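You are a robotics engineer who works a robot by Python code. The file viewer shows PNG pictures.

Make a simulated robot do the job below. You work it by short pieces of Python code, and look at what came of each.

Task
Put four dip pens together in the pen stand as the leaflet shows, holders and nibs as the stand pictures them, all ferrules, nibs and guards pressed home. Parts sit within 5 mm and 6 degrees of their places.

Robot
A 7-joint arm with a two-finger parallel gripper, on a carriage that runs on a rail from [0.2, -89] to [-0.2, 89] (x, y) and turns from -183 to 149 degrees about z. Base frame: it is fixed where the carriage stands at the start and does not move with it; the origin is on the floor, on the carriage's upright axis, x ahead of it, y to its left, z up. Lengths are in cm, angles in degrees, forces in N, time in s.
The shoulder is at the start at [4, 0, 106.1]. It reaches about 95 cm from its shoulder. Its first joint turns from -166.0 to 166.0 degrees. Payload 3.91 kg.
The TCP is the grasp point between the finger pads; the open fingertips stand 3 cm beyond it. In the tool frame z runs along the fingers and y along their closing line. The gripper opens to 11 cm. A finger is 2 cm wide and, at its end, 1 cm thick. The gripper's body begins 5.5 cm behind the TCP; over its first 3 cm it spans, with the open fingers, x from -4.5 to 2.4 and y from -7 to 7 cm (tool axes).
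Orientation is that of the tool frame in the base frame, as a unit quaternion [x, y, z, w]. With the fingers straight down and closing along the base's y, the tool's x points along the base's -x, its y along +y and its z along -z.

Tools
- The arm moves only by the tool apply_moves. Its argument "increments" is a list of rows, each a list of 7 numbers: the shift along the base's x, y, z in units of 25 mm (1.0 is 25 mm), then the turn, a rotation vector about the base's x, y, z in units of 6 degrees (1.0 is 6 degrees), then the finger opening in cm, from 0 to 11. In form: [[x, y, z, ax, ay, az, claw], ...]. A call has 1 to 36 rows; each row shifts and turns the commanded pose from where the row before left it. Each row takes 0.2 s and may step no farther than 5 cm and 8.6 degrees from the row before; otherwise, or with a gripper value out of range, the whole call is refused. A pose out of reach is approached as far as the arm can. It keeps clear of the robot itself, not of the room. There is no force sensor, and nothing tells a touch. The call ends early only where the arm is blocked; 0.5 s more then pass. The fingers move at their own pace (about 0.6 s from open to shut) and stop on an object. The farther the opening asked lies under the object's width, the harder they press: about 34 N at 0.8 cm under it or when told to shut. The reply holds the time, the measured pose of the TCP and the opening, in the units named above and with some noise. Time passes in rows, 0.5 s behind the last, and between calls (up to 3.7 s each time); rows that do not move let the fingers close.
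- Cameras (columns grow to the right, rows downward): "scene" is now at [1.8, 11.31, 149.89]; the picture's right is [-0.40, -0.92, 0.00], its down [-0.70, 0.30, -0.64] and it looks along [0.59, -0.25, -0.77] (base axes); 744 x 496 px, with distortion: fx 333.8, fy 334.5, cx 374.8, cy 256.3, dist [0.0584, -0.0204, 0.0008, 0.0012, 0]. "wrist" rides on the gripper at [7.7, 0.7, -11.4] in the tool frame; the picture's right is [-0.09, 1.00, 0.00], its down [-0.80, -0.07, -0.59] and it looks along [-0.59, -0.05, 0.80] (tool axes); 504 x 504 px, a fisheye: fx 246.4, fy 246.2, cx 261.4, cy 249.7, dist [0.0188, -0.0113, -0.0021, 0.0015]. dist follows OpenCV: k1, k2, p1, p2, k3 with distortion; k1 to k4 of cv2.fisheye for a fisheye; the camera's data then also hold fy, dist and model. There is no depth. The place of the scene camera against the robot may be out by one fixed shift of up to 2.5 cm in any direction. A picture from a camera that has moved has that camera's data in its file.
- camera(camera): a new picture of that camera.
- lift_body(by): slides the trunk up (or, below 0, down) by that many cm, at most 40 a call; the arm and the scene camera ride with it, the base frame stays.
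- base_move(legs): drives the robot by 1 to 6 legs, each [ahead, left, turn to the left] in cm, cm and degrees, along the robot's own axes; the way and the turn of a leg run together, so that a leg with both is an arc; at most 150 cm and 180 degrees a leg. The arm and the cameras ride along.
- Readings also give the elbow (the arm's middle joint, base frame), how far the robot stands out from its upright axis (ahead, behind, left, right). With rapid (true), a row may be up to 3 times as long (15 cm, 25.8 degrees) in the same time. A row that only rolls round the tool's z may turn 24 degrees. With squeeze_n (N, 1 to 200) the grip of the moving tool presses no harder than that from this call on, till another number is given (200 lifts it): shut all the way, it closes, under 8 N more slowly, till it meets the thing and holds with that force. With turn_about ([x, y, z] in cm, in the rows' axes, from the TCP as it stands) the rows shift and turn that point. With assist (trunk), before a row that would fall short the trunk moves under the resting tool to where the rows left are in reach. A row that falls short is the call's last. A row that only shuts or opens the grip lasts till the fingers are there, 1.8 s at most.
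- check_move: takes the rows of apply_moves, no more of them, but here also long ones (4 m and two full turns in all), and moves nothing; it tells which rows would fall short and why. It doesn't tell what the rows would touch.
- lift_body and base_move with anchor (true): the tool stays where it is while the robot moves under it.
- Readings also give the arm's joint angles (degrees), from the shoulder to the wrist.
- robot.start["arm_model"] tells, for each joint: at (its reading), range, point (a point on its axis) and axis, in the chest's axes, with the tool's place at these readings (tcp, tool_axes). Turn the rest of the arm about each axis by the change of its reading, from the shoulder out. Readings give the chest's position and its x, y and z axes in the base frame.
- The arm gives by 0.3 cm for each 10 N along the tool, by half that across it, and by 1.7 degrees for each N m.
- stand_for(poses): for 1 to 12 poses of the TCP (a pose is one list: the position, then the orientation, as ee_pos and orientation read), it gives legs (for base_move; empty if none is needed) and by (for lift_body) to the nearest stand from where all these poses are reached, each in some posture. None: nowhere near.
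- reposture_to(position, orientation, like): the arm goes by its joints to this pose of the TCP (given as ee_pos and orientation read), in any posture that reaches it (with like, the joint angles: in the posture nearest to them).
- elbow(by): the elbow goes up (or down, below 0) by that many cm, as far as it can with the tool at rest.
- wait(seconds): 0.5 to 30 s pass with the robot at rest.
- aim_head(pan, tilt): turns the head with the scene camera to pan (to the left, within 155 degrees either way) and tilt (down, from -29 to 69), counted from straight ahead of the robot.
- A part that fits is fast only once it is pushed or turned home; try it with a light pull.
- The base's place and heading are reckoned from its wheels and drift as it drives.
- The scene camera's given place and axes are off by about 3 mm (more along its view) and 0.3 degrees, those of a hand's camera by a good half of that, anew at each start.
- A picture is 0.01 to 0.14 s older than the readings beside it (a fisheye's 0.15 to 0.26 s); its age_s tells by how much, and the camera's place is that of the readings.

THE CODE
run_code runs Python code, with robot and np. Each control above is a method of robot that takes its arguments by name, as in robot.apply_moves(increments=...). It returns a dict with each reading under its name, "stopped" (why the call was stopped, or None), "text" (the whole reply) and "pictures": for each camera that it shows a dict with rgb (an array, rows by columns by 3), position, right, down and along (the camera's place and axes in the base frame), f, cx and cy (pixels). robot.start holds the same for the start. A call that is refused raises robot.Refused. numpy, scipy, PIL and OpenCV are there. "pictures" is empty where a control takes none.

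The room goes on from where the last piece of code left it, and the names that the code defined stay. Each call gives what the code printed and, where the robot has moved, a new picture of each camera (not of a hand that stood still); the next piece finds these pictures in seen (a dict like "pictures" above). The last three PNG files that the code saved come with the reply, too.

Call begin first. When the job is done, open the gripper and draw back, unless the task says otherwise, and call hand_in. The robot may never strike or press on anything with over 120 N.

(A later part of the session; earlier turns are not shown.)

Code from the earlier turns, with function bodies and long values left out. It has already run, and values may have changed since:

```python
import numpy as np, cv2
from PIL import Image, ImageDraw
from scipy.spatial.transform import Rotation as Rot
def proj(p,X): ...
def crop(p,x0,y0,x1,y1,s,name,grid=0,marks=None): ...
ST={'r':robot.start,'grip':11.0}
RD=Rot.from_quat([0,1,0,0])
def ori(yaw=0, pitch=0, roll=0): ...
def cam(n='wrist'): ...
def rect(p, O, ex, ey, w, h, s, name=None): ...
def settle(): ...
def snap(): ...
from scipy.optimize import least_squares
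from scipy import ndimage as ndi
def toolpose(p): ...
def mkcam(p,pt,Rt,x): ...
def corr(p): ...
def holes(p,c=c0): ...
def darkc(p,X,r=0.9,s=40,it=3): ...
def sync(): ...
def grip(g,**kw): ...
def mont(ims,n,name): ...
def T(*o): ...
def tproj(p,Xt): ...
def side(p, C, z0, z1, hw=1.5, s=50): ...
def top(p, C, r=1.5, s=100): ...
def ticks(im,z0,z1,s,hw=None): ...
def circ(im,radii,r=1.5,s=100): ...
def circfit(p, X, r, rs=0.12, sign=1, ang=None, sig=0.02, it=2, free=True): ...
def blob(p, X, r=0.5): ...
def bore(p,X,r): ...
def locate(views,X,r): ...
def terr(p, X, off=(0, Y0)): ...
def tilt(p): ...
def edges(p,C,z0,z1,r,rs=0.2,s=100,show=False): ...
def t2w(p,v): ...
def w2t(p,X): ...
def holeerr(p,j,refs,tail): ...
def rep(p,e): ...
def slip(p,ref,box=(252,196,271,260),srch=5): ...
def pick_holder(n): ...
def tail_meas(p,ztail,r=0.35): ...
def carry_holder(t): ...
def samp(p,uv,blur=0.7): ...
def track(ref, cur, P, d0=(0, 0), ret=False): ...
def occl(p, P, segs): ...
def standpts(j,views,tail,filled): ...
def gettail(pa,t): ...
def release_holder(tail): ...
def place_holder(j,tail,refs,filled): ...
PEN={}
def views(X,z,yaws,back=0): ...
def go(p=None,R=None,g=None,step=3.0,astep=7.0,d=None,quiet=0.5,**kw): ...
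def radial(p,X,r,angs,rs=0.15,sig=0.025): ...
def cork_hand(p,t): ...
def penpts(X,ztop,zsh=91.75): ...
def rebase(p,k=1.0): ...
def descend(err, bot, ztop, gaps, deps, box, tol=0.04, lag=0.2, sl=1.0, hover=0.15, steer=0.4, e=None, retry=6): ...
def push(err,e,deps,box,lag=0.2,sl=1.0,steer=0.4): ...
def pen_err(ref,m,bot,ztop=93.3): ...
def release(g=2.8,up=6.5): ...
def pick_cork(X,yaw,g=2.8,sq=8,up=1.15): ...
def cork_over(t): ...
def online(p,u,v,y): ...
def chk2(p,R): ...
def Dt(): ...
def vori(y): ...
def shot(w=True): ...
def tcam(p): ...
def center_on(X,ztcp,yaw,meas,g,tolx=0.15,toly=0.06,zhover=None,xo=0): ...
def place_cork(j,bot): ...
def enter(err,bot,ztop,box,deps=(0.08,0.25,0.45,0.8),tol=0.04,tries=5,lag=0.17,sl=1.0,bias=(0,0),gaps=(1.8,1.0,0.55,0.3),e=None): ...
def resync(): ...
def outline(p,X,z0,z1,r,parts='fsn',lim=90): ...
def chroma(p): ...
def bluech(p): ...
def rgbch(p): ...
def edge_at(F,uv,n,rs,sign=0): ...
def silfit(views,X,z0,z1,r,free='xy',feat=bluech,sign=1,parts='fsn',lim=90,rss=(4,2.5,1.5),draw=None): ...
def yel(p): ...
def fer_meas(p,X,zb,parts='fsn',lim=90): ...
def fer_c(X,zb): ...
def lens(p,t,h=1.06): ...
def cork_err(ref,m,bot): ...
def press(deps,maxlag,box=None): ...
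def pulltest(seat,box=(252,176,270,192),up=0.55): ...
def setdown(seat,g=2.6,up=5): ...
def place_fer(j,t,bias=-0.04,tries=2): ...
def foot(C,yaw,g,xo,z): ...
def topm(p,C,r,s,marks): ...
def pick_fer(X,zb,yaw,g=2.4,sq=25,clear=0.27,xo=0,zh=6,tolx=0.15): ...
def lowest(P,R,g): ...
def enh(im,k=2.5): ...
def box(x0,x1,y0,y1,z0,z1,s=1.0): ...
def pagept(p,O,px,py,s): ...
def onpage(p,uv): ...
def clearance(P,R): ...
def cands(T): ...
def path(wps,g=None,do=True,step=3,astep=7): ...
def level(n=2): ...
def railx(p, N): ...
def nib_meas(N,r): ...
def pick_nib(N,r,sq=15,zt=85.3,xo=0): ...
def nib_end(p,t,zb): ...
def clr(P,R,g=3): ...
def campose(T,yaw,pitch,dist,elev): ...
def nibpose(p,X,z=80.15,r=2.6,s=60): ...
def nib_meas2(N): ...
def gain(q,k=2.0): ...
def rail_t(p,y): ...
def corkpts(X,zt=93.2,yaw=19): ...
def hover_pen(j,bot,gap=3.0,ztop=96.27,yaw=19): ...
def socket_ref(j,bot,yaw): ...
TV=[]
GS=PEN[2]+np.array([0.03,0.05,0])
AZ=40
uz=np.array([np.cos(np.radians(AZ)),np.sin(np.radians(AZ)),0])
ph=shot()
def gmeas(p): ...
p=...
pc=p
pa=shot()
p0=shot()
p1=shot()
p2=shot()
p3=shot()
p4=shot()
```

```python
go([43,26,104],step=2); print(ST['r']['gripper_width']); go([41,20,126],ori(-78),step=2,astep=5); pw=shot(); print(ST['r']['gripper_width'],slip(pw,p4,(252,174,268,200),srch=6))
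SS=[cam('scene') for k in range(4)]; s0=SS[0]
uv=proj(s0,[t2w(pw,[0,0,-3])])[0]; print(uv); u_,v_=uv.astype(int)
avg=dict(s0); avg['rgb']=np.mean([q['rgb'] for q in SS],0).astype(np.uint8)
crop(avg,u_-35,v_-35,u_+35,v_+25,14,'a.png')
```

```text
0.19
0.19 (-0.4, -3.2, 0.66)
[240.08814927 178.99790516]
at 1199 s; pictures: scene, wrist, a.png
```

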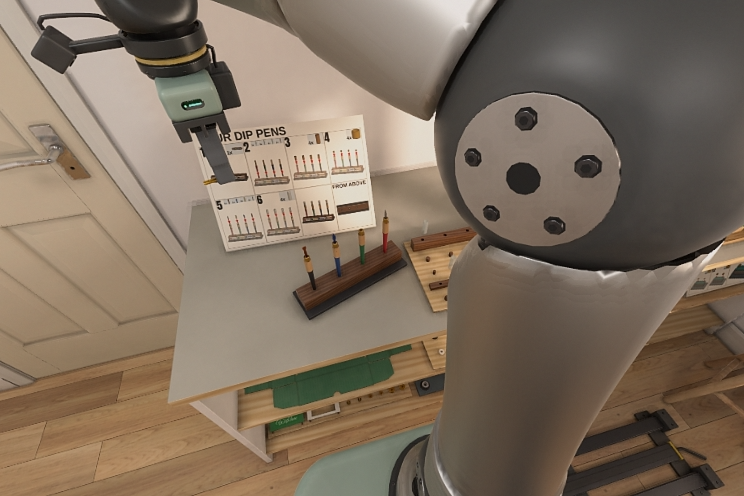

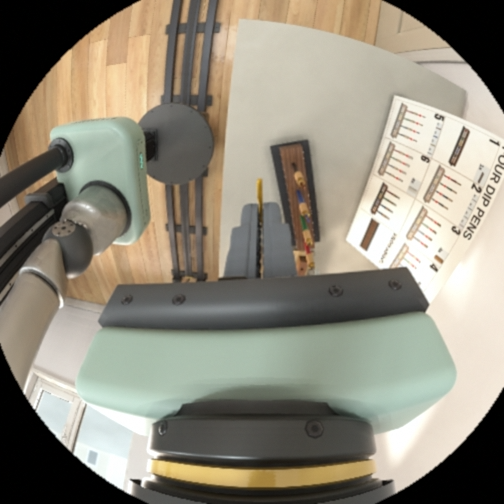

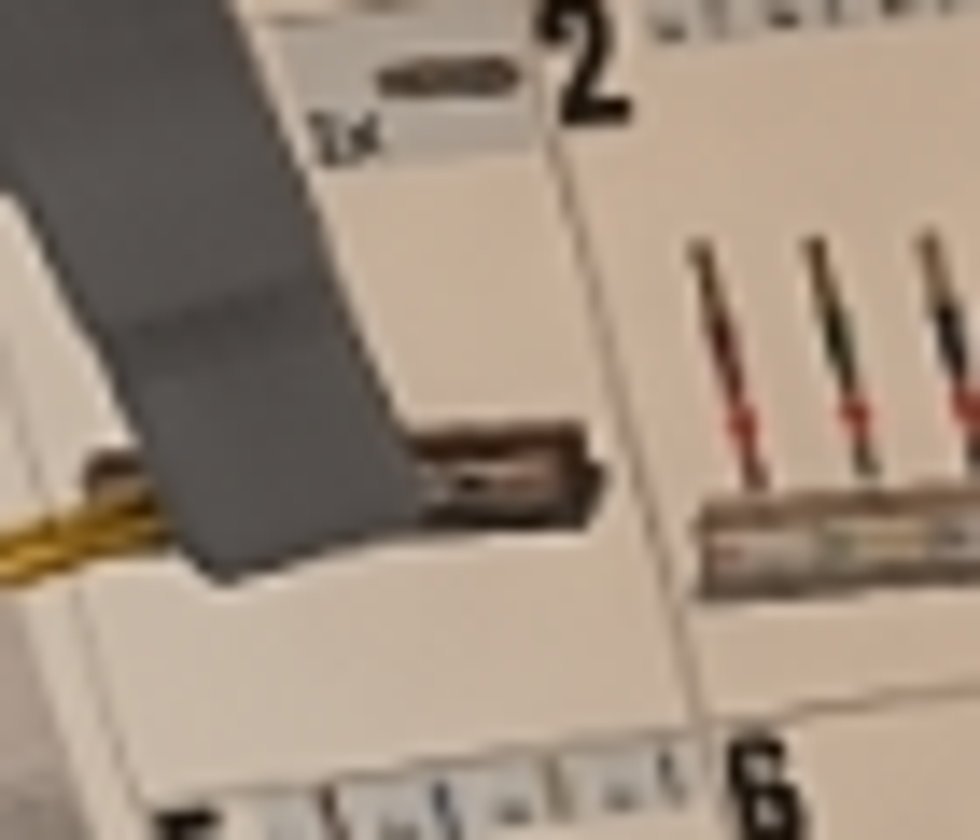

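```python
C=np.array(s0['position'],float); print(C, [k for k in s0.keys()])
T=np.array([41,23.5,124.0])   # fingertip place
d=T-C; d/=np.linalg.norm(d); zt=np.array([0,0,-1.])+d*d[2]; zt/=np.linalg.norm(zt); yt=d; xt=np.cross(yt,zt)
Rv=Rot.from_matrix(np.c_[xt,yt,zt]); print(xt.round(2),(Rv*ST['cR'].inv()).magnitude()*57.3)
path([(T-3*zt,Rv)],step=2,astep=4)
pw=shot(); SS=[cam('scene') for k in range(4)]; s0=SS[0]
uv=proj(s0,[t2w(pw,[0,0,-3])])[0]; u_,v_=uv.astype(int); u_-=16
avg=dict(s0); avg['rgb']=np.mean([q['rgb'] for q in SS],0).astype(np.uint8)
crop(avg,u_-35,v_-35,u_+35,v_+25,14,'a.png'); print(u_-35,v_-35)
Image.fromarray(np.hstack([np.array(crop(q,241,170,281,250,10,None)) for q in (p4,pw)])).save('b.png')
```

```text
[  2.24  12.61 149.96] ['position', 'right', 'down', 'along', 'f', 'cx', 'cy', 'fy', 'dist', 'model', 'age_s', 'rgb', 'ee', 'q', 'w']
[-0.27  0.96  0.  ] 33.017715790189655
would fall short: row 1 (row 1: joint 6 at its end (1 is at the shoulder); short by 1.0 cm and 8.0 degrees; the last pose is in reach with the trunk moved by 5.0 cm; with assist the robot looks for a place from which the rows are in reach)
189 143
at 1200 s; pictures: scene, wrist, a.png, b.png
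```

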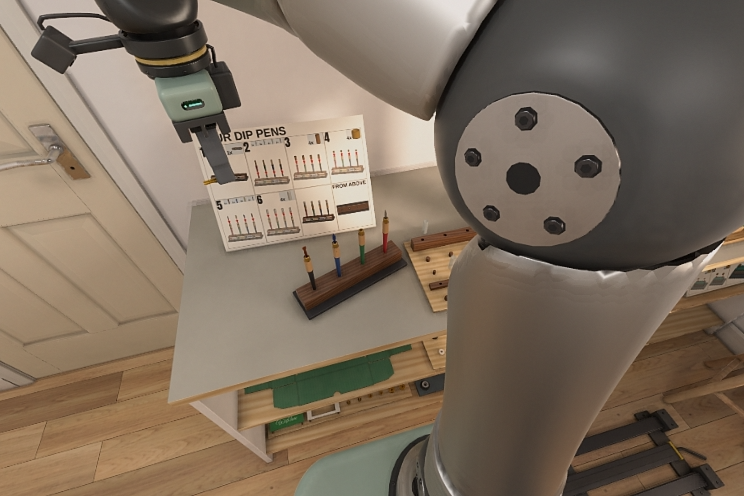

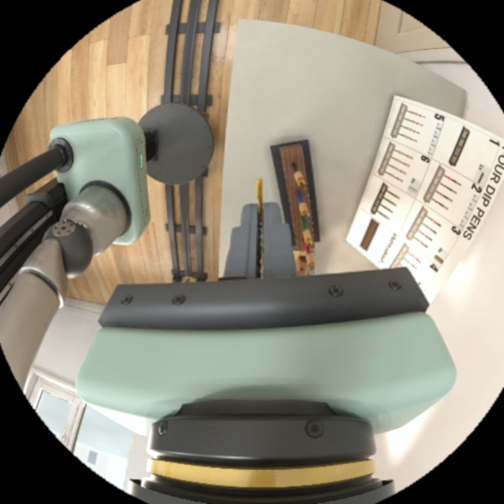

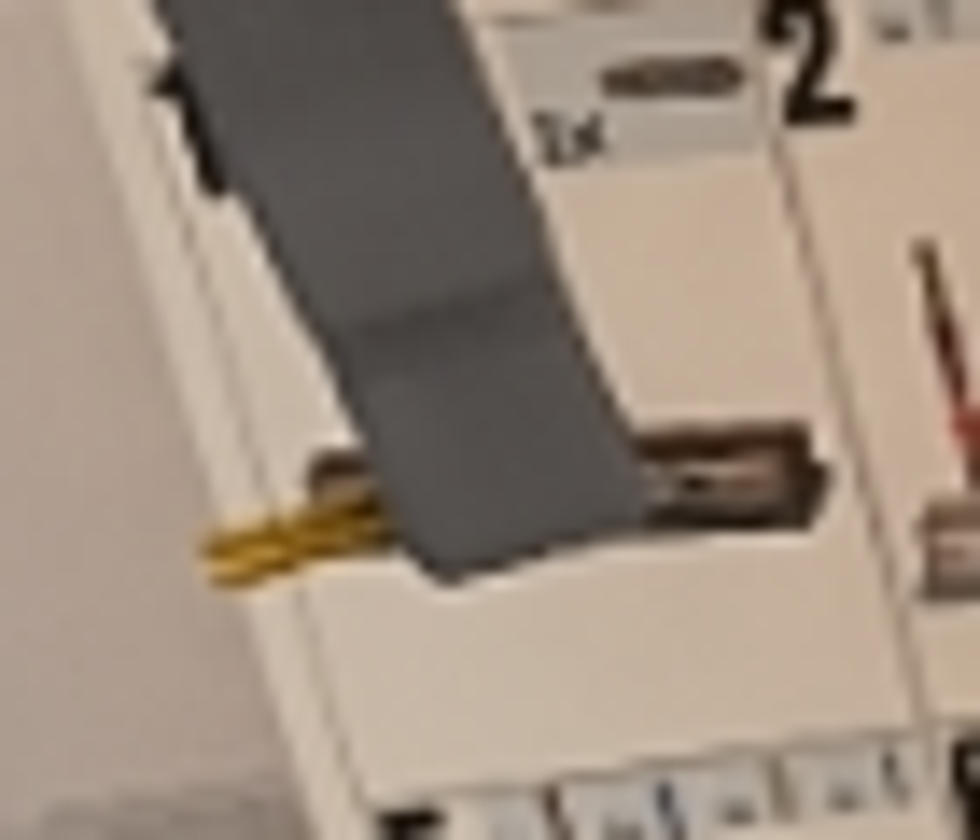

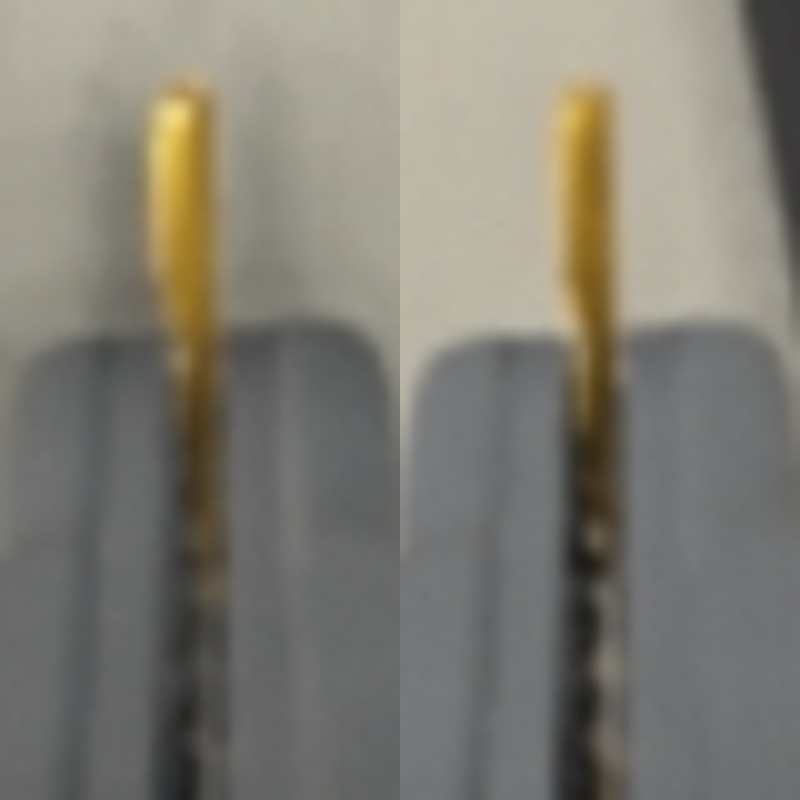

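```python
T=np.array([41,23.0,125.0]); d=T-C; d/=np.linalg.norm(d); dh=np.r_[d[:2],0]/np.linalg.norm(d[:2])
for lean in (20,15,10):
    a_=np.radians(lean); zt=-np.array([0,0,1.])*np.cos(a_)-dh*np.sin(a_); yt=dh*np.cos(a_)-np.array([0,0,1.])*np.sin(a_); xt=np.cross(yt,zt)
    Rv=Rot.from_matrix(np.c_[xt,yt,zt])
    if path([(T-3*zt,Rv)],step=2,astep=4): break
pw=shot(); SS=[cam('scene') for k in range(4)]; s0=SS[0]
uv=proj(s0,[t2w(pw,[0,0,-3])])[0]; u_,v_=uv.astype(int); u_-=16
avg=dict(s0); avg['rgb']=np.mean([q['rgb'] for q in SS],0).astype(np.uint8)
crop(avg,u_-35,v_-35,u_+35,v_+25,14,'a.png'); print(u_-35,v_-35,lean)
```

```text
every row is in reach
158 134 20
at 1202 s; pictures: scene, wrist, a.png
```

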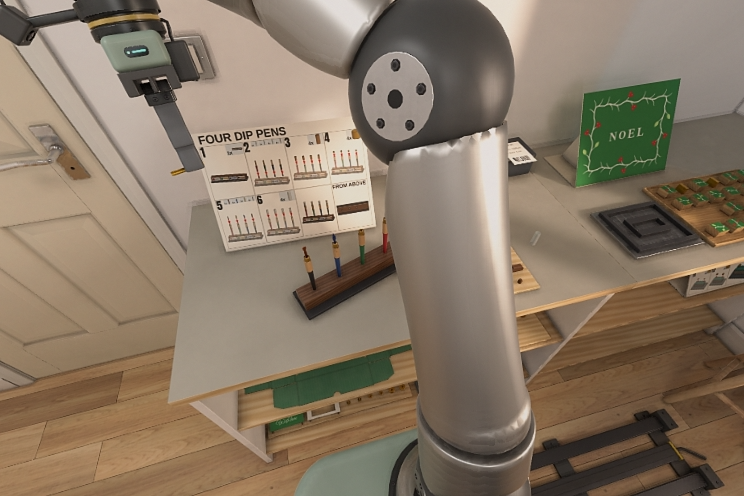

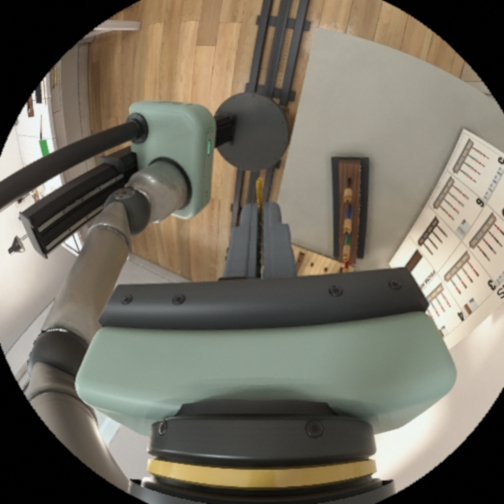

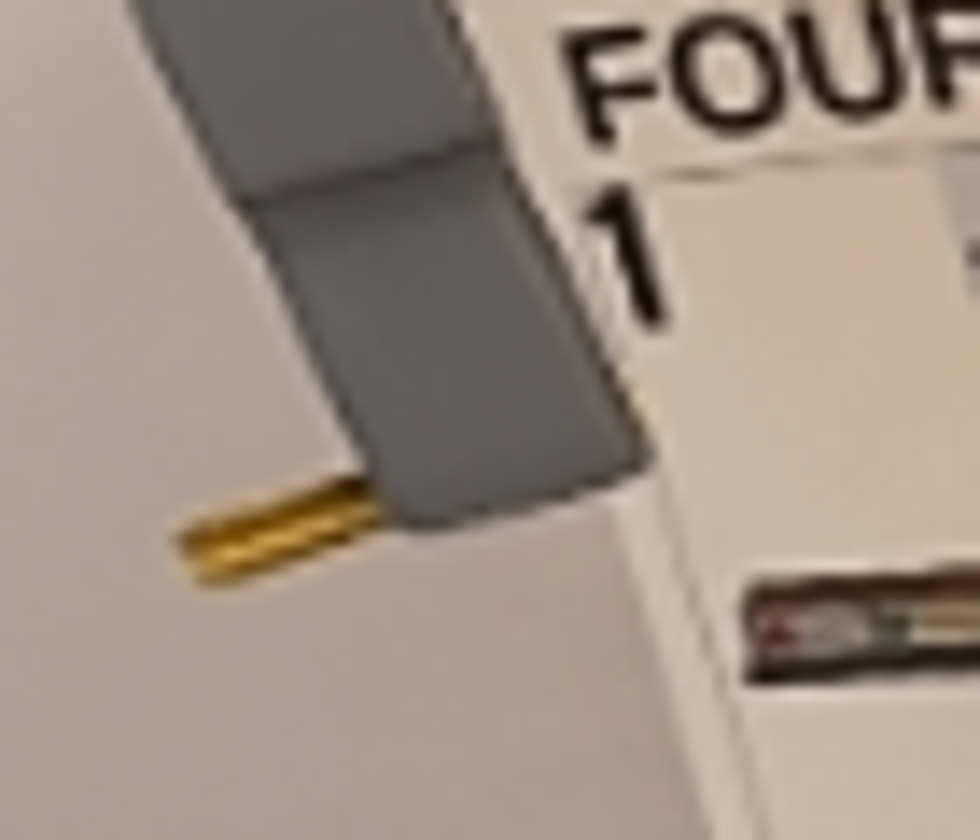

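```python
def toolrect(q,pw,sh,y=0,s=150):
    xs=np.arange(-3.2,1.8,1/s); zs=np.arange(-0.9,-3.9,-1/s)
    P=np.stack(np.broadcast_arrays(xs[None,:],y,zs[:,None]),-1).reshape(-1,3); W=t2w(pw,P)+sh
    uv=proj(q,W).reshape(len(zs),len(xs),2)
    im=np.stack([ndi.map_coordinates(q['rgb'][...,c].astype(float),[uv[...,1],uv[...,0]],order=3) for c in range(3)],-1)
    return im,xs,zs
Rt=pw['Rt']*RD.inv()
los=Rt.inv().apply(t2w(pw,[0,0,-3])-C); print('line of sight in tool',(los/np.linalg.norm(los)).round(3))
sh=np.zeros(3)
for it in range(4):
    if it==0: sh=Rt.apply([-1.6,0,0])
    im,xs,zs=toolrect(avg,pw,sh); g=im.mean(2)
    row=g[(zs<-1.6)&(zs>-2.2)].mean(0); dg=ndi.gaussian_filter1d(row,4,order=1); xl=xs[dg.argmin()]; xr=xs[dg.argmax()]
    col=g[:,np.abs(xs-(xl+xr)/2)<0.5].mean(1); zb=zs[ndi.gaussian_filter1d(col,4,order=1).argmax()]
    print(round(xl,2),round(xr,2),round(zb,2)); sh=sh+Rt.apply([(xl+xr)/2,0,zb+3.2])
im,xs,zs=toolrect(avg,pw,sh); Y=(im[...,0]+im[...,1])/2-im[...,2]; g=im.mean(2)
E=[]
for x in np.arange(-2.45,-1.2,0.15):
    col=im[:,np.abs(xs-x)<0.07,2].mean(1); dg=ndi.gaussian_filter1d(col,4,order=1); E.append((x,zs[dg.argmin()],zs[dg.argmax()]))
E=np.array(E); print(np.c_[E,E[:,1:].mean(1),E[:,1]-E[:,2]].round(2)); k=np.polyfit(E[:,0],E[:,1:].mean(1),1); print('slope deg',np.degrees(np.arctan(k[0])))
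row=im[np.abs(zs-np.polyval(k,-2.5))<0.12,:,2].mean(0); print('end x',xs[:200][ndi.gaussian_filter1d(row,4,order=1)[:200].argmin()])
Image.fromarray(im.clip(0,255).astype(np.uint8)).save('a.png')
```

```text
line of sight in tool [-0.002  0.979 -0.204]
-0.95 1.17 -2.67
1.41 1.61 -1.17
0.19 -0.42 -2.59
-2.52 -0.3 -3.09
[[-2.45 -1.73 -2.77 -2.25  1.03]
 [-2.3  -2.03 -1.93 -1.98 -0.11]
 [-2.15 -2.19 -2.31 -2.25  0.12]
 [-2.   -1.38 -1.25 -1.31 -0.13]
 [-1.85 -2.47 -3.37 -2.92  0.9 ]
 [-1.7  -1.42 -2.51 -1.97  1.09]
 [-1.55 -1.09 -1.25 -1.17  0.16]
 [-1.4  -1.07 -0.96 -1.02 -0.11]
 [-1.25 -0.94 -1.05 -0.99  0.11]]
slope deg 46.275795060206924
end x -2.8933333333333264
at 1202 s; pictures: a.png
```

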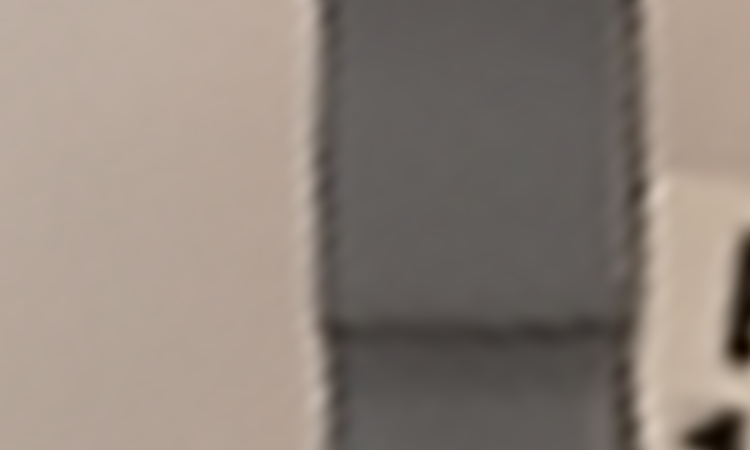

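```python
sh=Rt.apply([-1.6+0.11,0,0.53])
im,xs,zs=toolrect(avg,pw,sh); g=im.mean(2)
row=g[(zs<-2.3)&(zs>-2.5)].mean(0); dg=ndi.gaussian_filter1d(row,4,order=1); print('finger x',xs[dg.argmin()].round(2),xs[(dg*(xs<1.3)).argmax()].round(2))
for x in (-0.7,-0.35,0,0.35,0.7):
    col=g[:,np.abs(xs-x)<0.15].mean(1); print('bottom',x,zs[ndi.gaussian_filter1d(col,4,order=1).argmax()].round(3))
E=[]
for x in np.arange(-2.45,-1.2,0.15):
    col=im[:,np.abs(xs-x)<0.07,2].mean(1); dg=ndi.gaussian_filter1d(col,4,order=1); E.append((x,zs[dg.argmin()],zs[dg.argmax()]))
E=np.array(E); print(np.c_[E,E[:,1:].mean(1),E[:,1]-E[:,2]].round(2)); k=np.polyfit(E[:,0],E[:,1:].mean(1),1); print('slope deg',np.degrees(np.arctan(k[0])))
row=im[np.abs(zs-np.polyval(k,-2.5))<0.12,:,2].mean(0); print('end x',xs[:200][ndi.gaussian_filter1d(row,4,order=1)[:200].argmin()])
Image.fromarray(im.clip(0,255).astype(np.uint8)).save('a.png')
```

```text
finger x -1.07 1.06
bottom -0.7 -3.187
bottom -0.35 -3.193
bottom 0 -3.213
bottom 0.35 -3.207
bottom 0.7 -3.187
[[-2.45 -2.64 -3.15 -2.89  0.51]
 [-2.3  -2.63 -3.13 -2.88  0.5 ]
 [-2.15 -2.65 -3.13 -2.89  0.48]
 [-2.   -2.65 -3.12 -2.88  0.47]
 [-1.85 -2.64 -3.11 -2.87  0.47]
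 [-1.7  -2.63 -3.09 -2.86  0.47]
 [-1.55 -2.6  -3.07 -2.84  0.47]
 [-1.4  -2.58 -3.07 -2.83  0.49]
 [-1.25 -2.55 -3.05 -2.8   0.49]]
slope deg 4.236394799058841
end x -2.5999999999999863
at 1202 s; pictures: a.png
```

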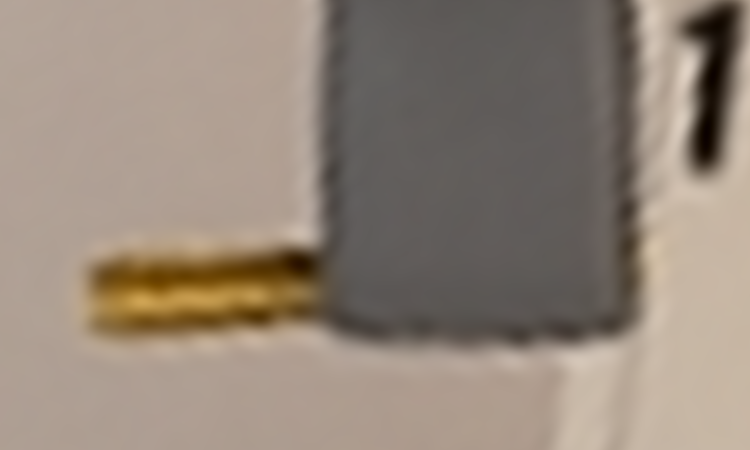

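```python
for q in (p2,p4):
    tq=tcam(q); xs_=np.arange(-3.2,1.2,0.01); ys_=np.arange(-0.8,0.8,0.01)
    P=np.stack(np.broadcast_arrays(xs_[:,None],ys_[None,:],(-2.885+(xs_[:,None]+2.6)*0.06)),-1).reshape(-1,3)
    uv=proj(q,t2w(q,P)).reshape(len(xs_),len(ys_),2)
    im=np.stack([ndi.map_coordinates(q['rgb'][...,c].astype(float),[uv[...,1],uv[...,0]],order=3) for c in range(3)],-1)
    Y=(im[...,0]+im[...,1])/2-im[...,2]
    for x in (-2.4,-2.1,-1.8,-1.5,-1.2):
        r_=Y[np.abs(xs_-x)<0.1].mean(0); dg=ndi.gaussian_filter1d(r_,3,order=1); print(x,ys_[dg.argmax()].round(2),ys_[dg.argmin()].round(2),end=' | ')
    col=Y[:,np.abs(ys_+0.05)<0.12].mean(1); print('end',xs_[ndi.gaussian_filter1d(col,3,order=1).argmax()].round(2))
Image.fromarray(im.clip(0,255).astype(np.uint8)).resize((320,880)).save('a.png')
```

```text
-2.4 -0.12 0.2 | -2.1 -0.16 0.17 | -1.8 -0.18 0.17 | -1.5 -0.18 0.16 | -1.2 -0.16 0.13 | end -2.59
-2.4 -0.12 0.2 | -2.1 -0.16 0.17 | -1.8 -0.18 0.16 | -1.5 -0.19 0.15 | -1.2 -0.16 0.13 | end -2.6
at 1202 s; pictures: a.png
```

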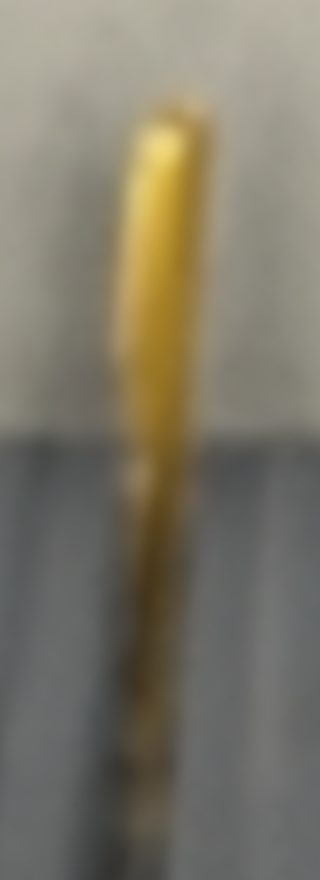

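```python
def sides(p,X,z0,z1,r,rs=3.0):
    uv,n,U,F=outline(p,X,z0,z1,r,'s'); t,m=edge_at(rgbch(p),uv,n,rs,0)
    return uv+n*t[:,None],n,U,F,np.clip(m/np.percentile(m,60),0,1)
def visible(p,X):
    uv=proj(p,[np.r_[X[:2],92.0],np.r_[X[:2],95.0]]); v=np.r_[X[:2],94]-p['position']
    return np.all(uv[:,1]<(198 if abs(uv[1,0]-261)<60 else 255)) and np.all(np.hypot(uv[:,0]-261,uv[:,1]-250)<235) and np.hypot(*v[:2])>3.5
Xp=np.array([PEN[j][:2] for j in range(4)],float); Xp[2]=GS[:2]; off=np.zeros((len(TV),2)); rr=0.72
for i,q in enumerate(TV): off[i]=(bore(q,PEN[2],0.28)[0]-GS)[:2]
for rs in (3,2,1.5):
    D=[(i,j)+sides(q,Xp[j]+off[i],92.3,94.8,rr,rs) for i,q in enumerate(TV) for j in range(4) if visible(q,Xp[j])]
    def res(y):
        X=y[:8].reshape(4,2); o=[]
        for i,j,e,n,U,F,w in D:
            P=np.c_[np.tile(X[j]+off[i],(len(F),1)),92.3+F*2.5]+U*y[8]; o.append(((proj(TV[i],P)-e)*n).sum(1)*w)
        return np.concatenate(o)
    s=least_squares(res,np.r_[Xp.ravel(),rr],loss='soft_l1',f_scale=0.3); Xp=s.x[:8].reshape(4,2); rr=s.x[8]
print([(d[0],d[1]) for d in D]); print('cork axes - PEN',(Xp-np.array([PEN[j][:2] for j in range(4)])).round(3),rr,np.sqrt(np.mean(s.fun**2)))
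def hfit(p,js=(0,1,2,3),verbose=True):
    d=np.zeros(2); r=rr
    for rs in (3,1.6):
        D=[(j,)+sides(p,Xp[j]+d,92.3,94.8,r,rs) for j in js]
        def res(y,DD): return np.concatenate([((proj(p,np.c_[np.tile(Xp[j]+y[:2],(len(F),1)),92.3+F*2.5]+U*y[2])-e)*n).sum(1)*w for j,e,n,U,F,w in DD])
        s=least_squares(res,np.r_[d,r],args=(D,),loss='soft_l1',f_scale=0.3); d=s.x[:2]; r=s.x[2]
    return np.r_[d,0],r,np.sqrt(np.mean(s.fun**2))
ul=np.array([-uz[1],uz[0],0])
for js in ((0,1,2,3),(1,2,3),(1,3),(2,3),(1,2),(0,2)):
    d,r,e=hfit(ph,js); print(js,'fwd %.3f lat %.3f r %.3f rms %.2f'%(d@uz,d@ul,r,e))
```

```text
[(0, 2), (1, 0), (1, 1), (1, 2), (2, 0), (2, 1), (2, 2), (2, 3), (3, 0), (3, 1), (3, 2), (3, 3), (4, 0), (4, 1), (4, 3), (5, 0), (5, 2), (5, 3)]
cork axes - PEN [[ 0.057  0.141]
 [ 0.089 -0.06 ]
 [ 0.037  0.014]
 [ 0.041 -0.014]] 0.7570630900256813 0.3821569283633506
(0, 1, 2, 3) fwd -0.102 lat 0.003 r 0.734 rms 0.26
(1, 2, 3) fwd -0.089 lat -0.000 r 0.734 rms 0.27
(1, 3) fwd -0.088 lat -0.002 r 0.733 rms 0.30
(2, 3) fwd -0.100 lat 0.004 r 0.735 rms 0.32
(1, 2) fwd -0.074 lat 0.002 r 0.733 rms 0.14
(0, 2) fwd -0.123 lat 0.005 r 0.734 rms 0.13
at 1202 s; pictures: none, as the robot has not moved
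```

```python
EN=np.array([-2.6,-0.03,-2.885]); ax=np.array([1,-0.055,0.06]); ax/=np.linalg.norm(ax)
R0=ori(AZ,90); n_=R0.apply(RD.inv().apply(ax)); v=np.cross(n_,[0,0,1]); RH=Rot.from_rotvec(v/np.linalg.norm(v)*np.arcsin(np.linalg.norm(v)))*R0
G=GS-RH.apply(RD.inv().apply(EN)); print(G.round(2),clearance(G+[0,0,-1],RH).round(1))
wps=[([43,18,115],ori(-40)),([48,0,110],ori(30,0)),(G+[0,0,10],ori(AZ,45)),(G+[0,0,6],RH),(G+[0,0,2.5],RH)]
for P_,R_ in wps: print(clearance(np.array(P_),R_).round(1))
path(wps,step=2,astep=5)
p=shot(); print(ST['r']['gripper_width'],ST['r']['joint angles'],(p['pt']-ST['cp']).round(2))
d,r,e=hfit(p); print('fwd %.3f lat %.3f r %.3f rms %.2f'%(d@uz,d@ul,r,e))
crop(p,221,110,301,230,7,'a.png',marks=proj(p,[GS+d,t2w(p,EN)]))
```

```text
[51.34 -1.14 99.03] [21.3  7.7 -0.   8. ]
[37.2 32.  16.2 27.4]
[30.2 27.  10.5 22.4]
[26.9 26.2  9.1 21.6]
[24.9 14.7  6.7 12.6]
[23.1 11.2  3.2  9.9]
every row is in reach
0.19 [89.2, 89.8, 83.9, 136.2, -12.9, -7.5, -84.3] [-0.2  -0.03  0.18]
fwd -0.150 lat 0.088 r 0.733 rms 0.22
at 1213 s; pictures: scene, wrist, a.png
```

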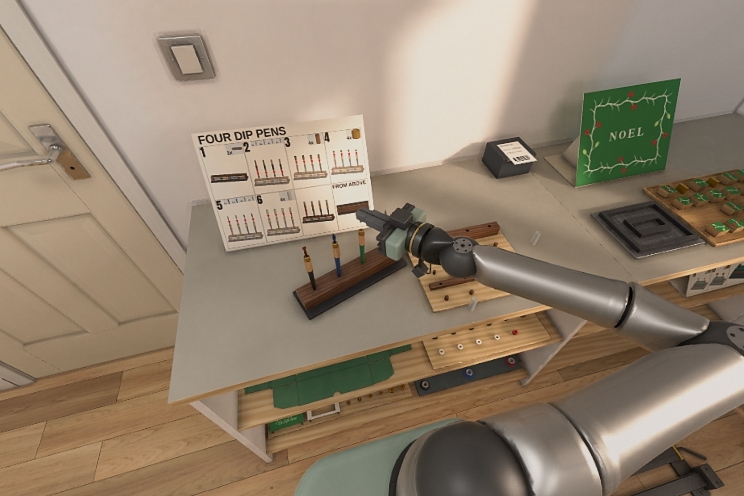

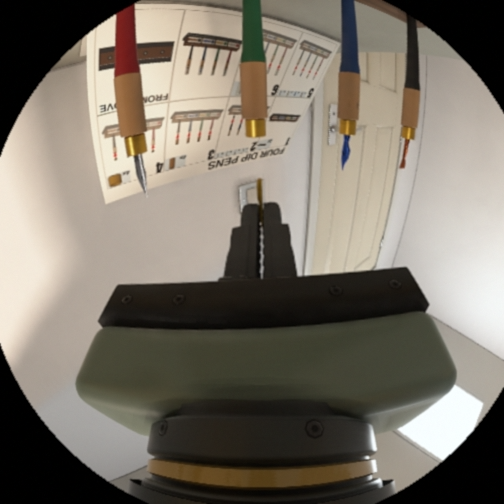

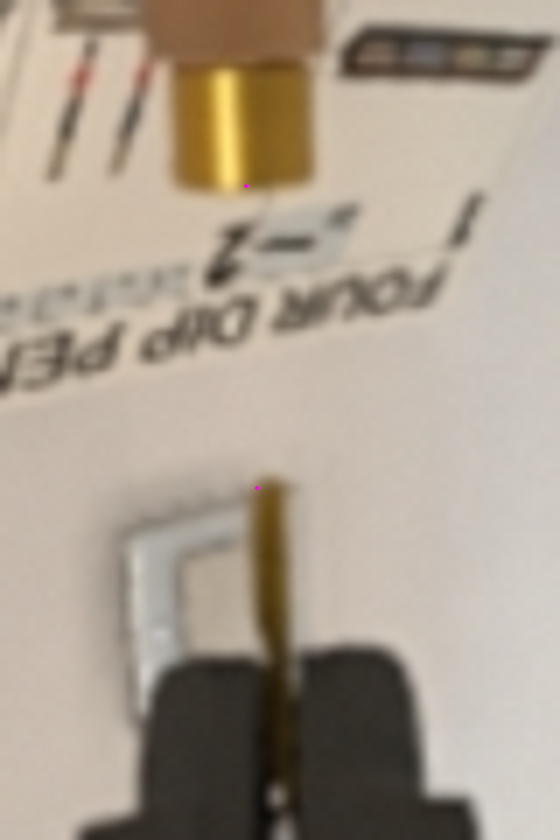

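```python
def herr(p,v=True):
    d,r,e=hfit(p); X=GS+d
    for k in range(2):
        e_,n,U,F,w=sides(p,X,95.4,96.1,0.59,2.0)
        f=lambda y:((proj(p,np.c_[np.tile((X+ul*y[0])[:2],(len(F),1)),95.4+F*0.7]+U*y[1])-e_)*n).sum(1)*w
        s=least_squares(f,[0,0.59],loss='soft_l1',f_scale=0.3); X=X+ul*s.x[0]
    # near top rim of the ferrule -> height
    zs_=np.arange(95.9,96.7,0.01); out=[]
    for a in np.radians([-55,-45,-35,35,45,55]):
        u=-uz*np.cos(a)+ul*np.sin(a); uv=proj(p,np.c_[np.tile((X+u*0.57)[:2],(len(zs_),1)),zs_]); b=ndi.map_coordinates(p['rgb'][...,2].astype(float),[uv[:,1],uv[:,0]],order=3)
        g=ndi.gaussian_filter1d(b,3,order=1); w=np.clip(g-0.7*g.max(),0,None); out.append((w*zs_).sum()/w.sum())
    zt=np.median(out); E=t2w(p,EN); e=X-E; e[2]=E[2]-zt
    if v: print('fwd %.3f lat %.3f gap %.2f | FKfwd %.3f latfix %.3f rf %.2f ztop %.2f w %.2f'%(e@uz,e@ul,e[2],(GS-E)@uz,(X-GS-d)@ul,s.x[1],zt,ST['r']['gripper_width']))
    return e
e=herr(p); aims=[ST['cp'][:2]+e[:2]]; zo=[ST['cp'][2]-e[2]]
def hstep(gap,bias=np.zeros(3)):
    c=np.mean(aims[-4:],axis=0)+bias[:2]; go([c[0],c[1],np.mean(zo[-4:])+gap],step=0.8); p=shot(); e=herr(p); aims.append(ST['cp'][:2]+e[:2]); zo.append(ST['cp'][2]-e[2]); return p,e
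for gap in (1.7,1.1,0.7,0.45,0.3,0.4,0.25): p,e=hstep(gap)
crop(p,231,140,291,215,10,'a.png',marks=proj(p,[t2w(p,EN)]))
```

```text
fwd 0.017 lat 0.001 gap 2.72 | FKfwd 0.167 latfix -0.006 rf 0.58 ztop 96.23 w 0.19
fwd -0.133 lat -0.000 gap 1.67 | FKfwd -0.050 latfix -0.017 rf 0.57 ztop 96.17 w 0.19
fwd -0.086 lat 0.024 gap 1.05 | FKfwd 0.052 latfix -0.007 rf 0.57 ztop 96.28 w 0.19
fwd -0.089 lat 0.016 gap 0.66 | FKfwd 0.014 latfix -0.016 rf 0.58 ztop 96.26 w 0.19
fwd -0.043 lat 0.039 gap 0.40 | FKfwd 0.143 latfix -0.017 rf 0.58 ztop 96.21 w 0.19
fwd 0.096 lat -0.007 gap 0.31 | FKfwd 0.266 latfix -0.021 rf 0.58 ztop 96.19 w 0.19
fwd 0.088 lat 0.015 gap 0.40 | FKfwd 0.228 latfix -0.012 rf 0.58 ztop 96.22 w 0.19
fwd 0.083 lat 0.008 gap 0.25 | FKfwd 0.153 latfix -0.013 rf 0.58 ztop 96.19 w 0.19
at 1221 s; pictures: scene, wrist, a.png
```

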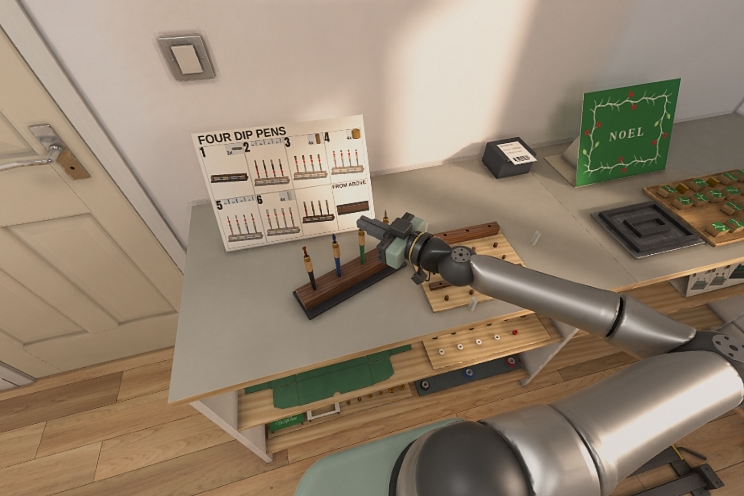

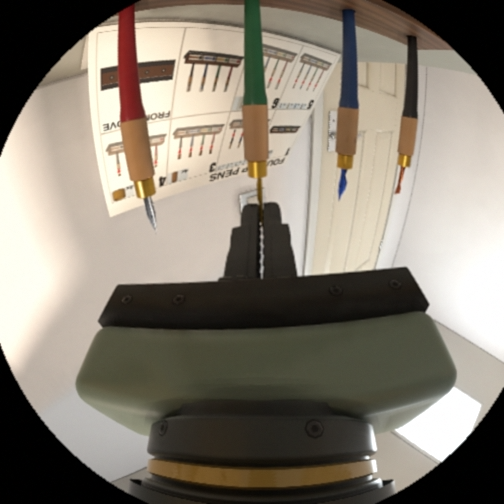

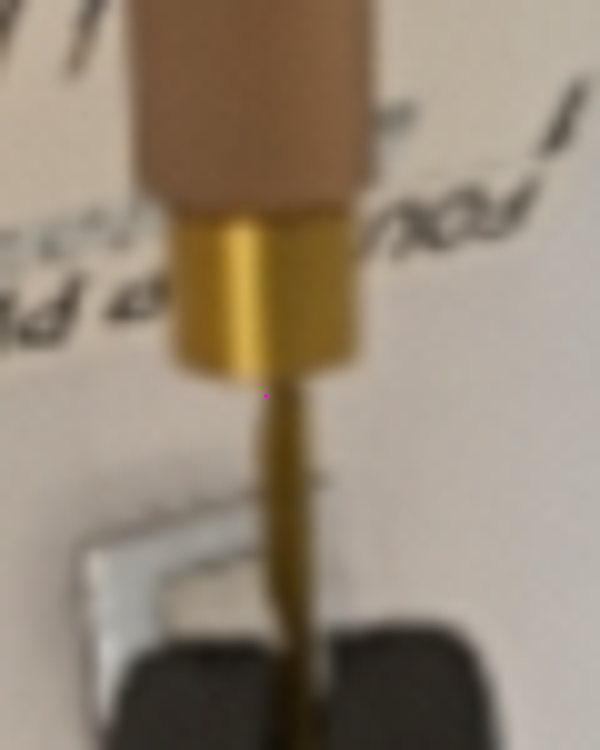

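```python
bias=uz*0.04
for k in range(6):
    p,e=hstep(0.18+0.12*(k%2),bias)
    if abs(e@uz+0.04)<0.04 and abs(e@ul)<0.035: break
pr=p; z_=np.mean(zo[-4:]); print('go')
for dep in (0.0,0.12,0.24,0.36):
    go([ST['cp'][0],ST['cp'][1],z_-dep],step=0.4,quiet=1.5); p=shot(); e=herr(p); lag=e[2]+dep; print('   dep',dep,'lag %.2f'%lag,'nib shift',slip(p,pr,(254,194,266,204),srch=4))
    if lag>0.13: break
Image.fromarray(np.hstack([np.array(crop(q,236,140,286,215,10,None)) for q in (pr,p)])).save('a.png')
```

```text
fwd -0.051 lat 0.044 gap 0.15 | FKfwd 0.028 latfix -0.005 rf 0.58 ztop 96.18 w 0.19
fwd -0.045 lat 0.036 gap 0.25 | FKfwd 0.053 latfix -0.003 rf 0.58 ztop 96.18 w 0.19
fwd -0.046 lat 0.031 gap 0.15 | FKfwd 0.052 latfix -0.014 rf 0.58 ztop 96.30 w 0.19
go
fwd -0.023 lat -0.030 gap -0.01 | FKfwd 0.156 latfix -0.020 rf 0.57 ztop 96.23 w 0.19
   dep 0.0 lag -0.01 nib shift (0.0, 0.0, 1.0)
fwd -0.102 lat -0.038 gap -0.11 | FKfwd 0.042 latfix 0.022 rf 0.57 ztop 96.11 w 0.19
   dep 0.12 lag 0.01 nib shift (0.0, 0.0, 0.99)
fwd -0.096 lat 0.000 gap -0.22 | FKfwd 0.019 latfix 0.055 rf 0.57 ztop 96.19 w 0.19
   dep 0.24 lag 0.02 nib shift (0.0, 0.0, 0.99)
fwd -0.105 lat 0.004 gap -0.31 | FKfwd 0.006 latfix 0.051 rf 0.57 ztop 96.29 w 0.19
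   dep 0.36 lag 0.05 nib shift (0.0, 0.0, 0.99)
at 1227 s; pictures: scene, wrist, a.png
```

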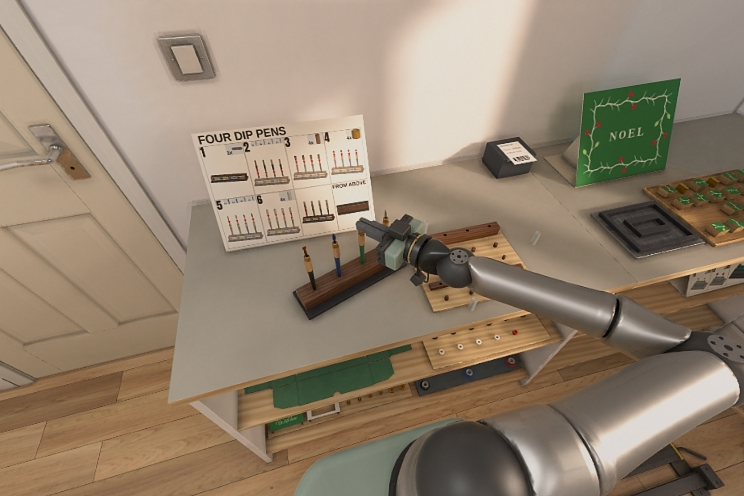

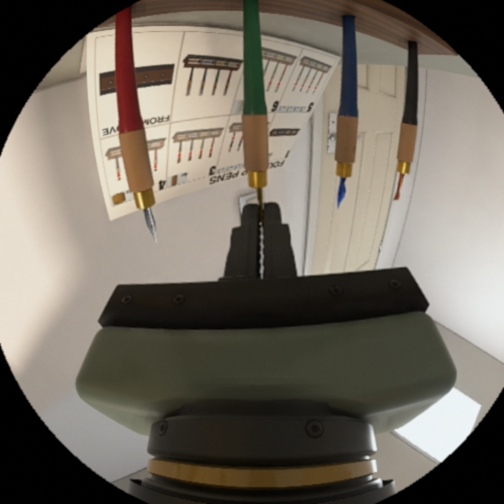

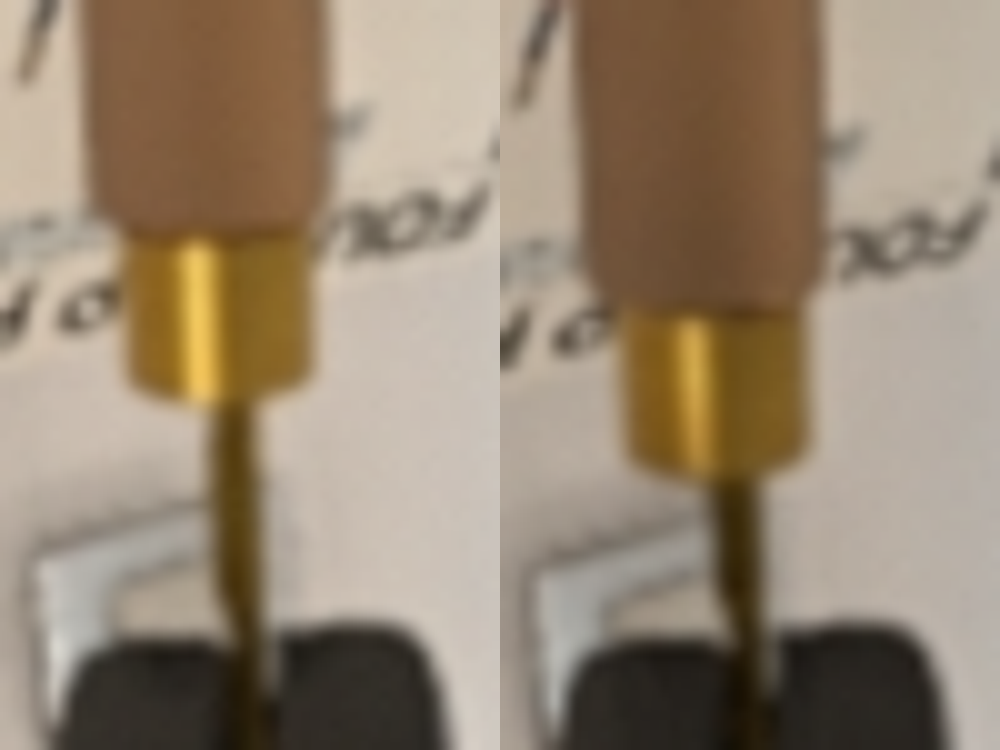

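```python
go(d=-uz*0.03,step=0.4)
for dep in (0.52,0.68,0.84,0.98,1.1,1.2):
    go([ST['cp'][0],ST['cp'][1],z_-dep],step=0.4,quiet=1.5); p=shot(); e=herr(p); lag=e[2]+dep; print('   dep',dep,'lag %.2f'%lag,'nib shift',slip(p,pr,(254,197,266,206),srch=4))
    if lag>0.15: break
Image.fromarray(np.hstack([np.array(crop(q,236,150,286,235,10,None)) for q in (pr,p)])).save('a.png')
```

```text
fwd -0.022 lat 0.000 gap -0.49 | FKfwd 0.147 latfix 0.008 rf 0.57 ztop 96.18 w 0.19
   dep 0.52 lag 0.03 nib shift (0.0, 0.0, 0.99)
fwd -0.026 lat -0.005 gap -0.65 | FKfwd 0.109 latfix 0.003 rf 0.57 ztop 96.20 w 0.19
   dep 0.68 lag 0.03 nib shift (0.0, 0.2, 0.99)
fwd -0.023 lat 0.004 gap -0.82 | FKfwd 0.147 latfix 0.018 rf 0.57 ztop 96.15 w 0.19
   dep 0.84 lag 0.02 nib shift (0.0, 0.2, 0.99)
fwd -0.112 lat -0.006 gap -0.88 | FKfwd 0.027 latfix 0.051 rf 0.56 ztop 96.20 w 0.19
   dep 0.98 lag 0.10 nib shift (0.0, 0.2, 0.98)
fwd -0.101 lat 0.016 gap -0.89 | FKfwd -0.039 latfix 0.091 rf 0.57 ztop 96.21 w 0.18
   dep 1.1 lag 0.21 nib shift (0.2, 0.2, 0.98)
at 1233 s; pictures: scene, wrist, a.png
```

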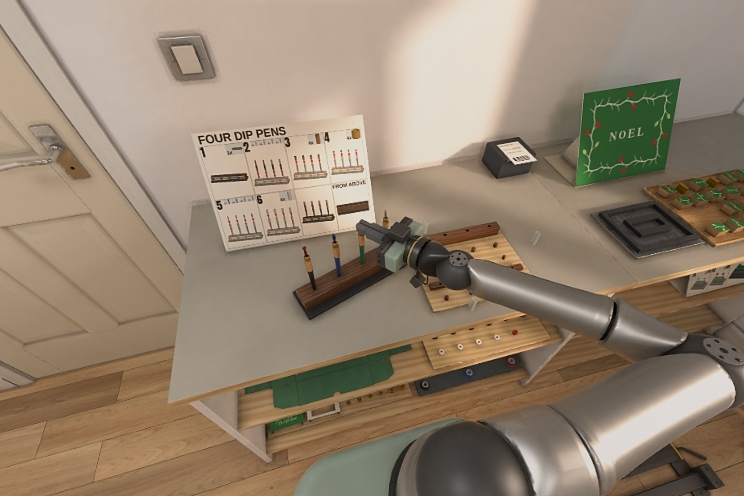

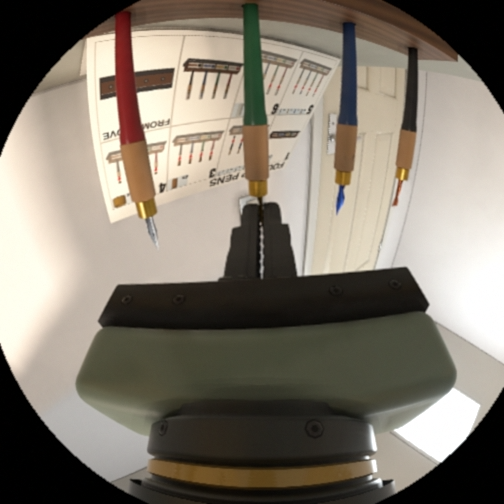

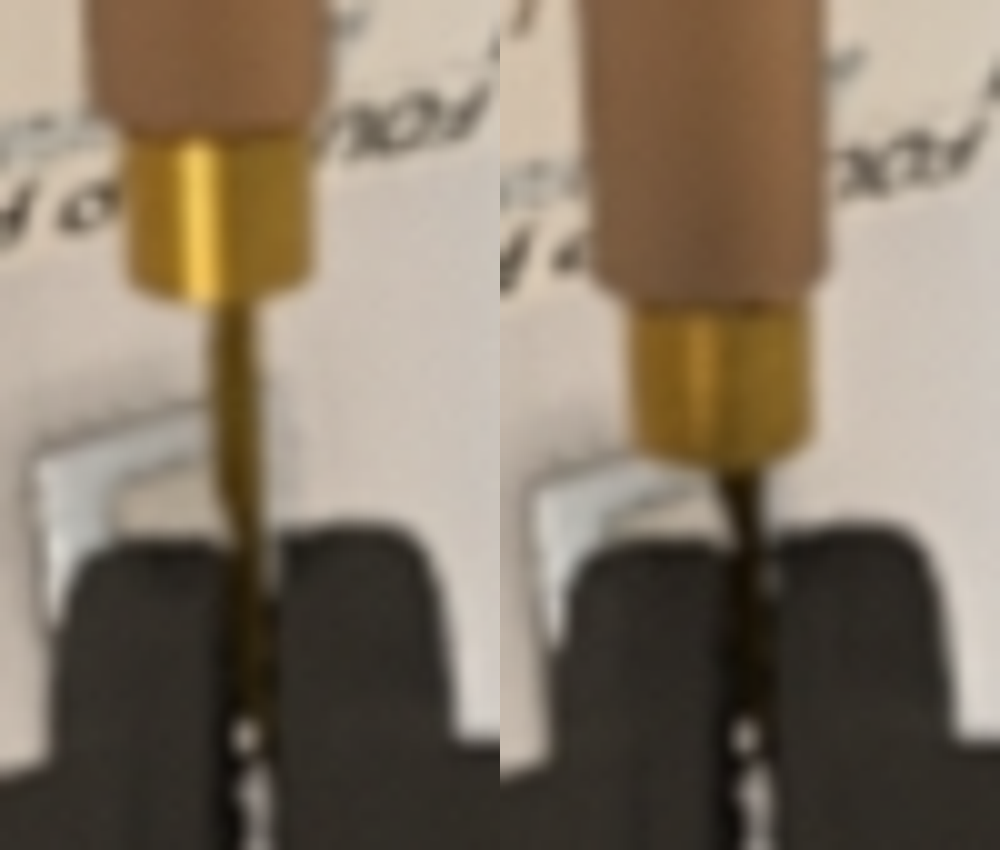

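```python
go([ST['cp'][0],ST['cp'][1],z_-0.93],step=0.4); grip(2.2); p1=shot()
go(d=-uz*2.5,step=1); p2=shot()
crop(p2,100,130,420,270,4,'a.png',marks=proj(p2,[np.r_[Xp[j],z] for j in range(4) for z in (96.27,98.9)]))
```

```text
at 1236 s; pictures: scene, wrist, a.png
```

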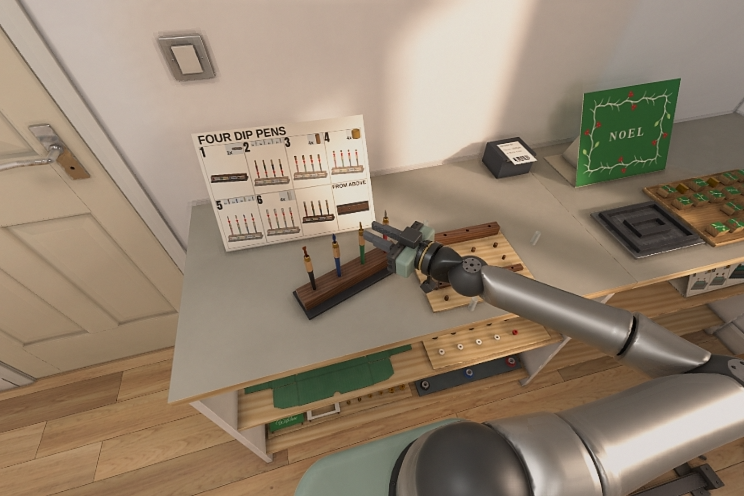

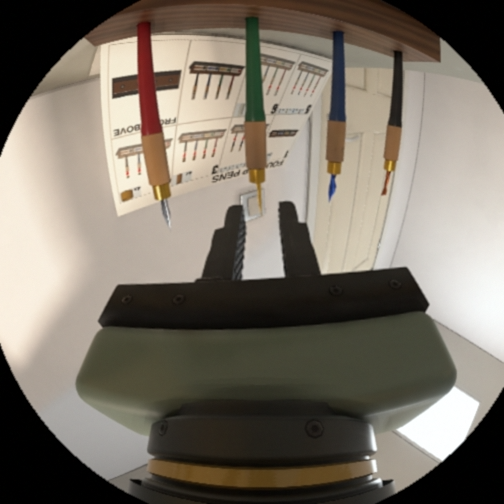

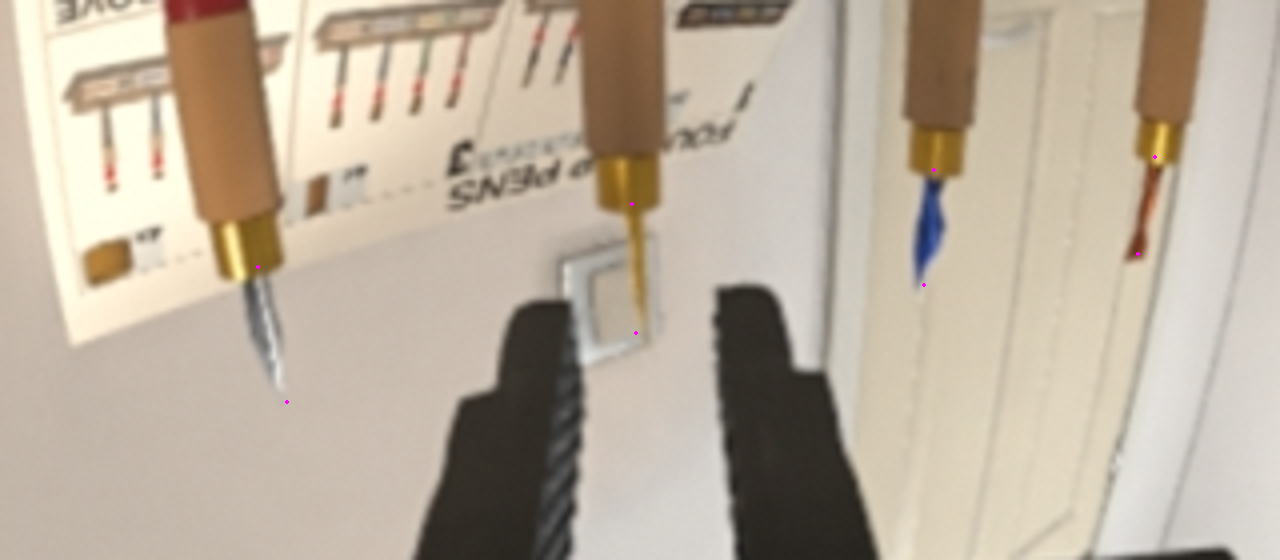

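```python
wps=[(G-uz*2.5+[0,0,7],RH),(G+[0,0,11],ori(AZ,45)),(np.r_[GS[:2],106],ori(AZ,0))]
path(wps,g=2.2,step=2.5,astep=6); p=level()
def pen_meas(j):
    def f(p):
        x,e=silfit([p],PEN[j],91.82,95.2,0.74,free='xy',feat=rgbch,sign=0,parts='sn',rss=(3,2,1.5)); X=np.array([x[0],x[1],96.27]); print('   pen',(X-PEN[j]).round(2),round(e,2)); return X
    return f
pb,t=center_on(GS,99.9,AZ,lambda p:pen_meas(2)(p)+ul*0.1,2.2,zhover=102.5,toly=0.05,xo=-0.1,tolx=0.15)
crop(pb,221,150,301,270,6,'a.png',marks=proj(pb,[t2w(pb,t)]))
```

```text
every row is in reach
tilt [-0.14 -0.11]
   pen [ 0.11 -0.01  0.  ] 0.38
   pen [-0.06 -0.04  0.  ] 0.26
feature in tool [-0.085  0.064 -3.97 ] z 100.24 [-0.23 -0.12]
   pen [-0.01 -0.04  0.  ] 0.3
feature in tool [-0.047 -0.019 -3.601] z 99.87 [-0.08 -0.17]
at 1247 s; pictures: scene, wrist, a.png
```

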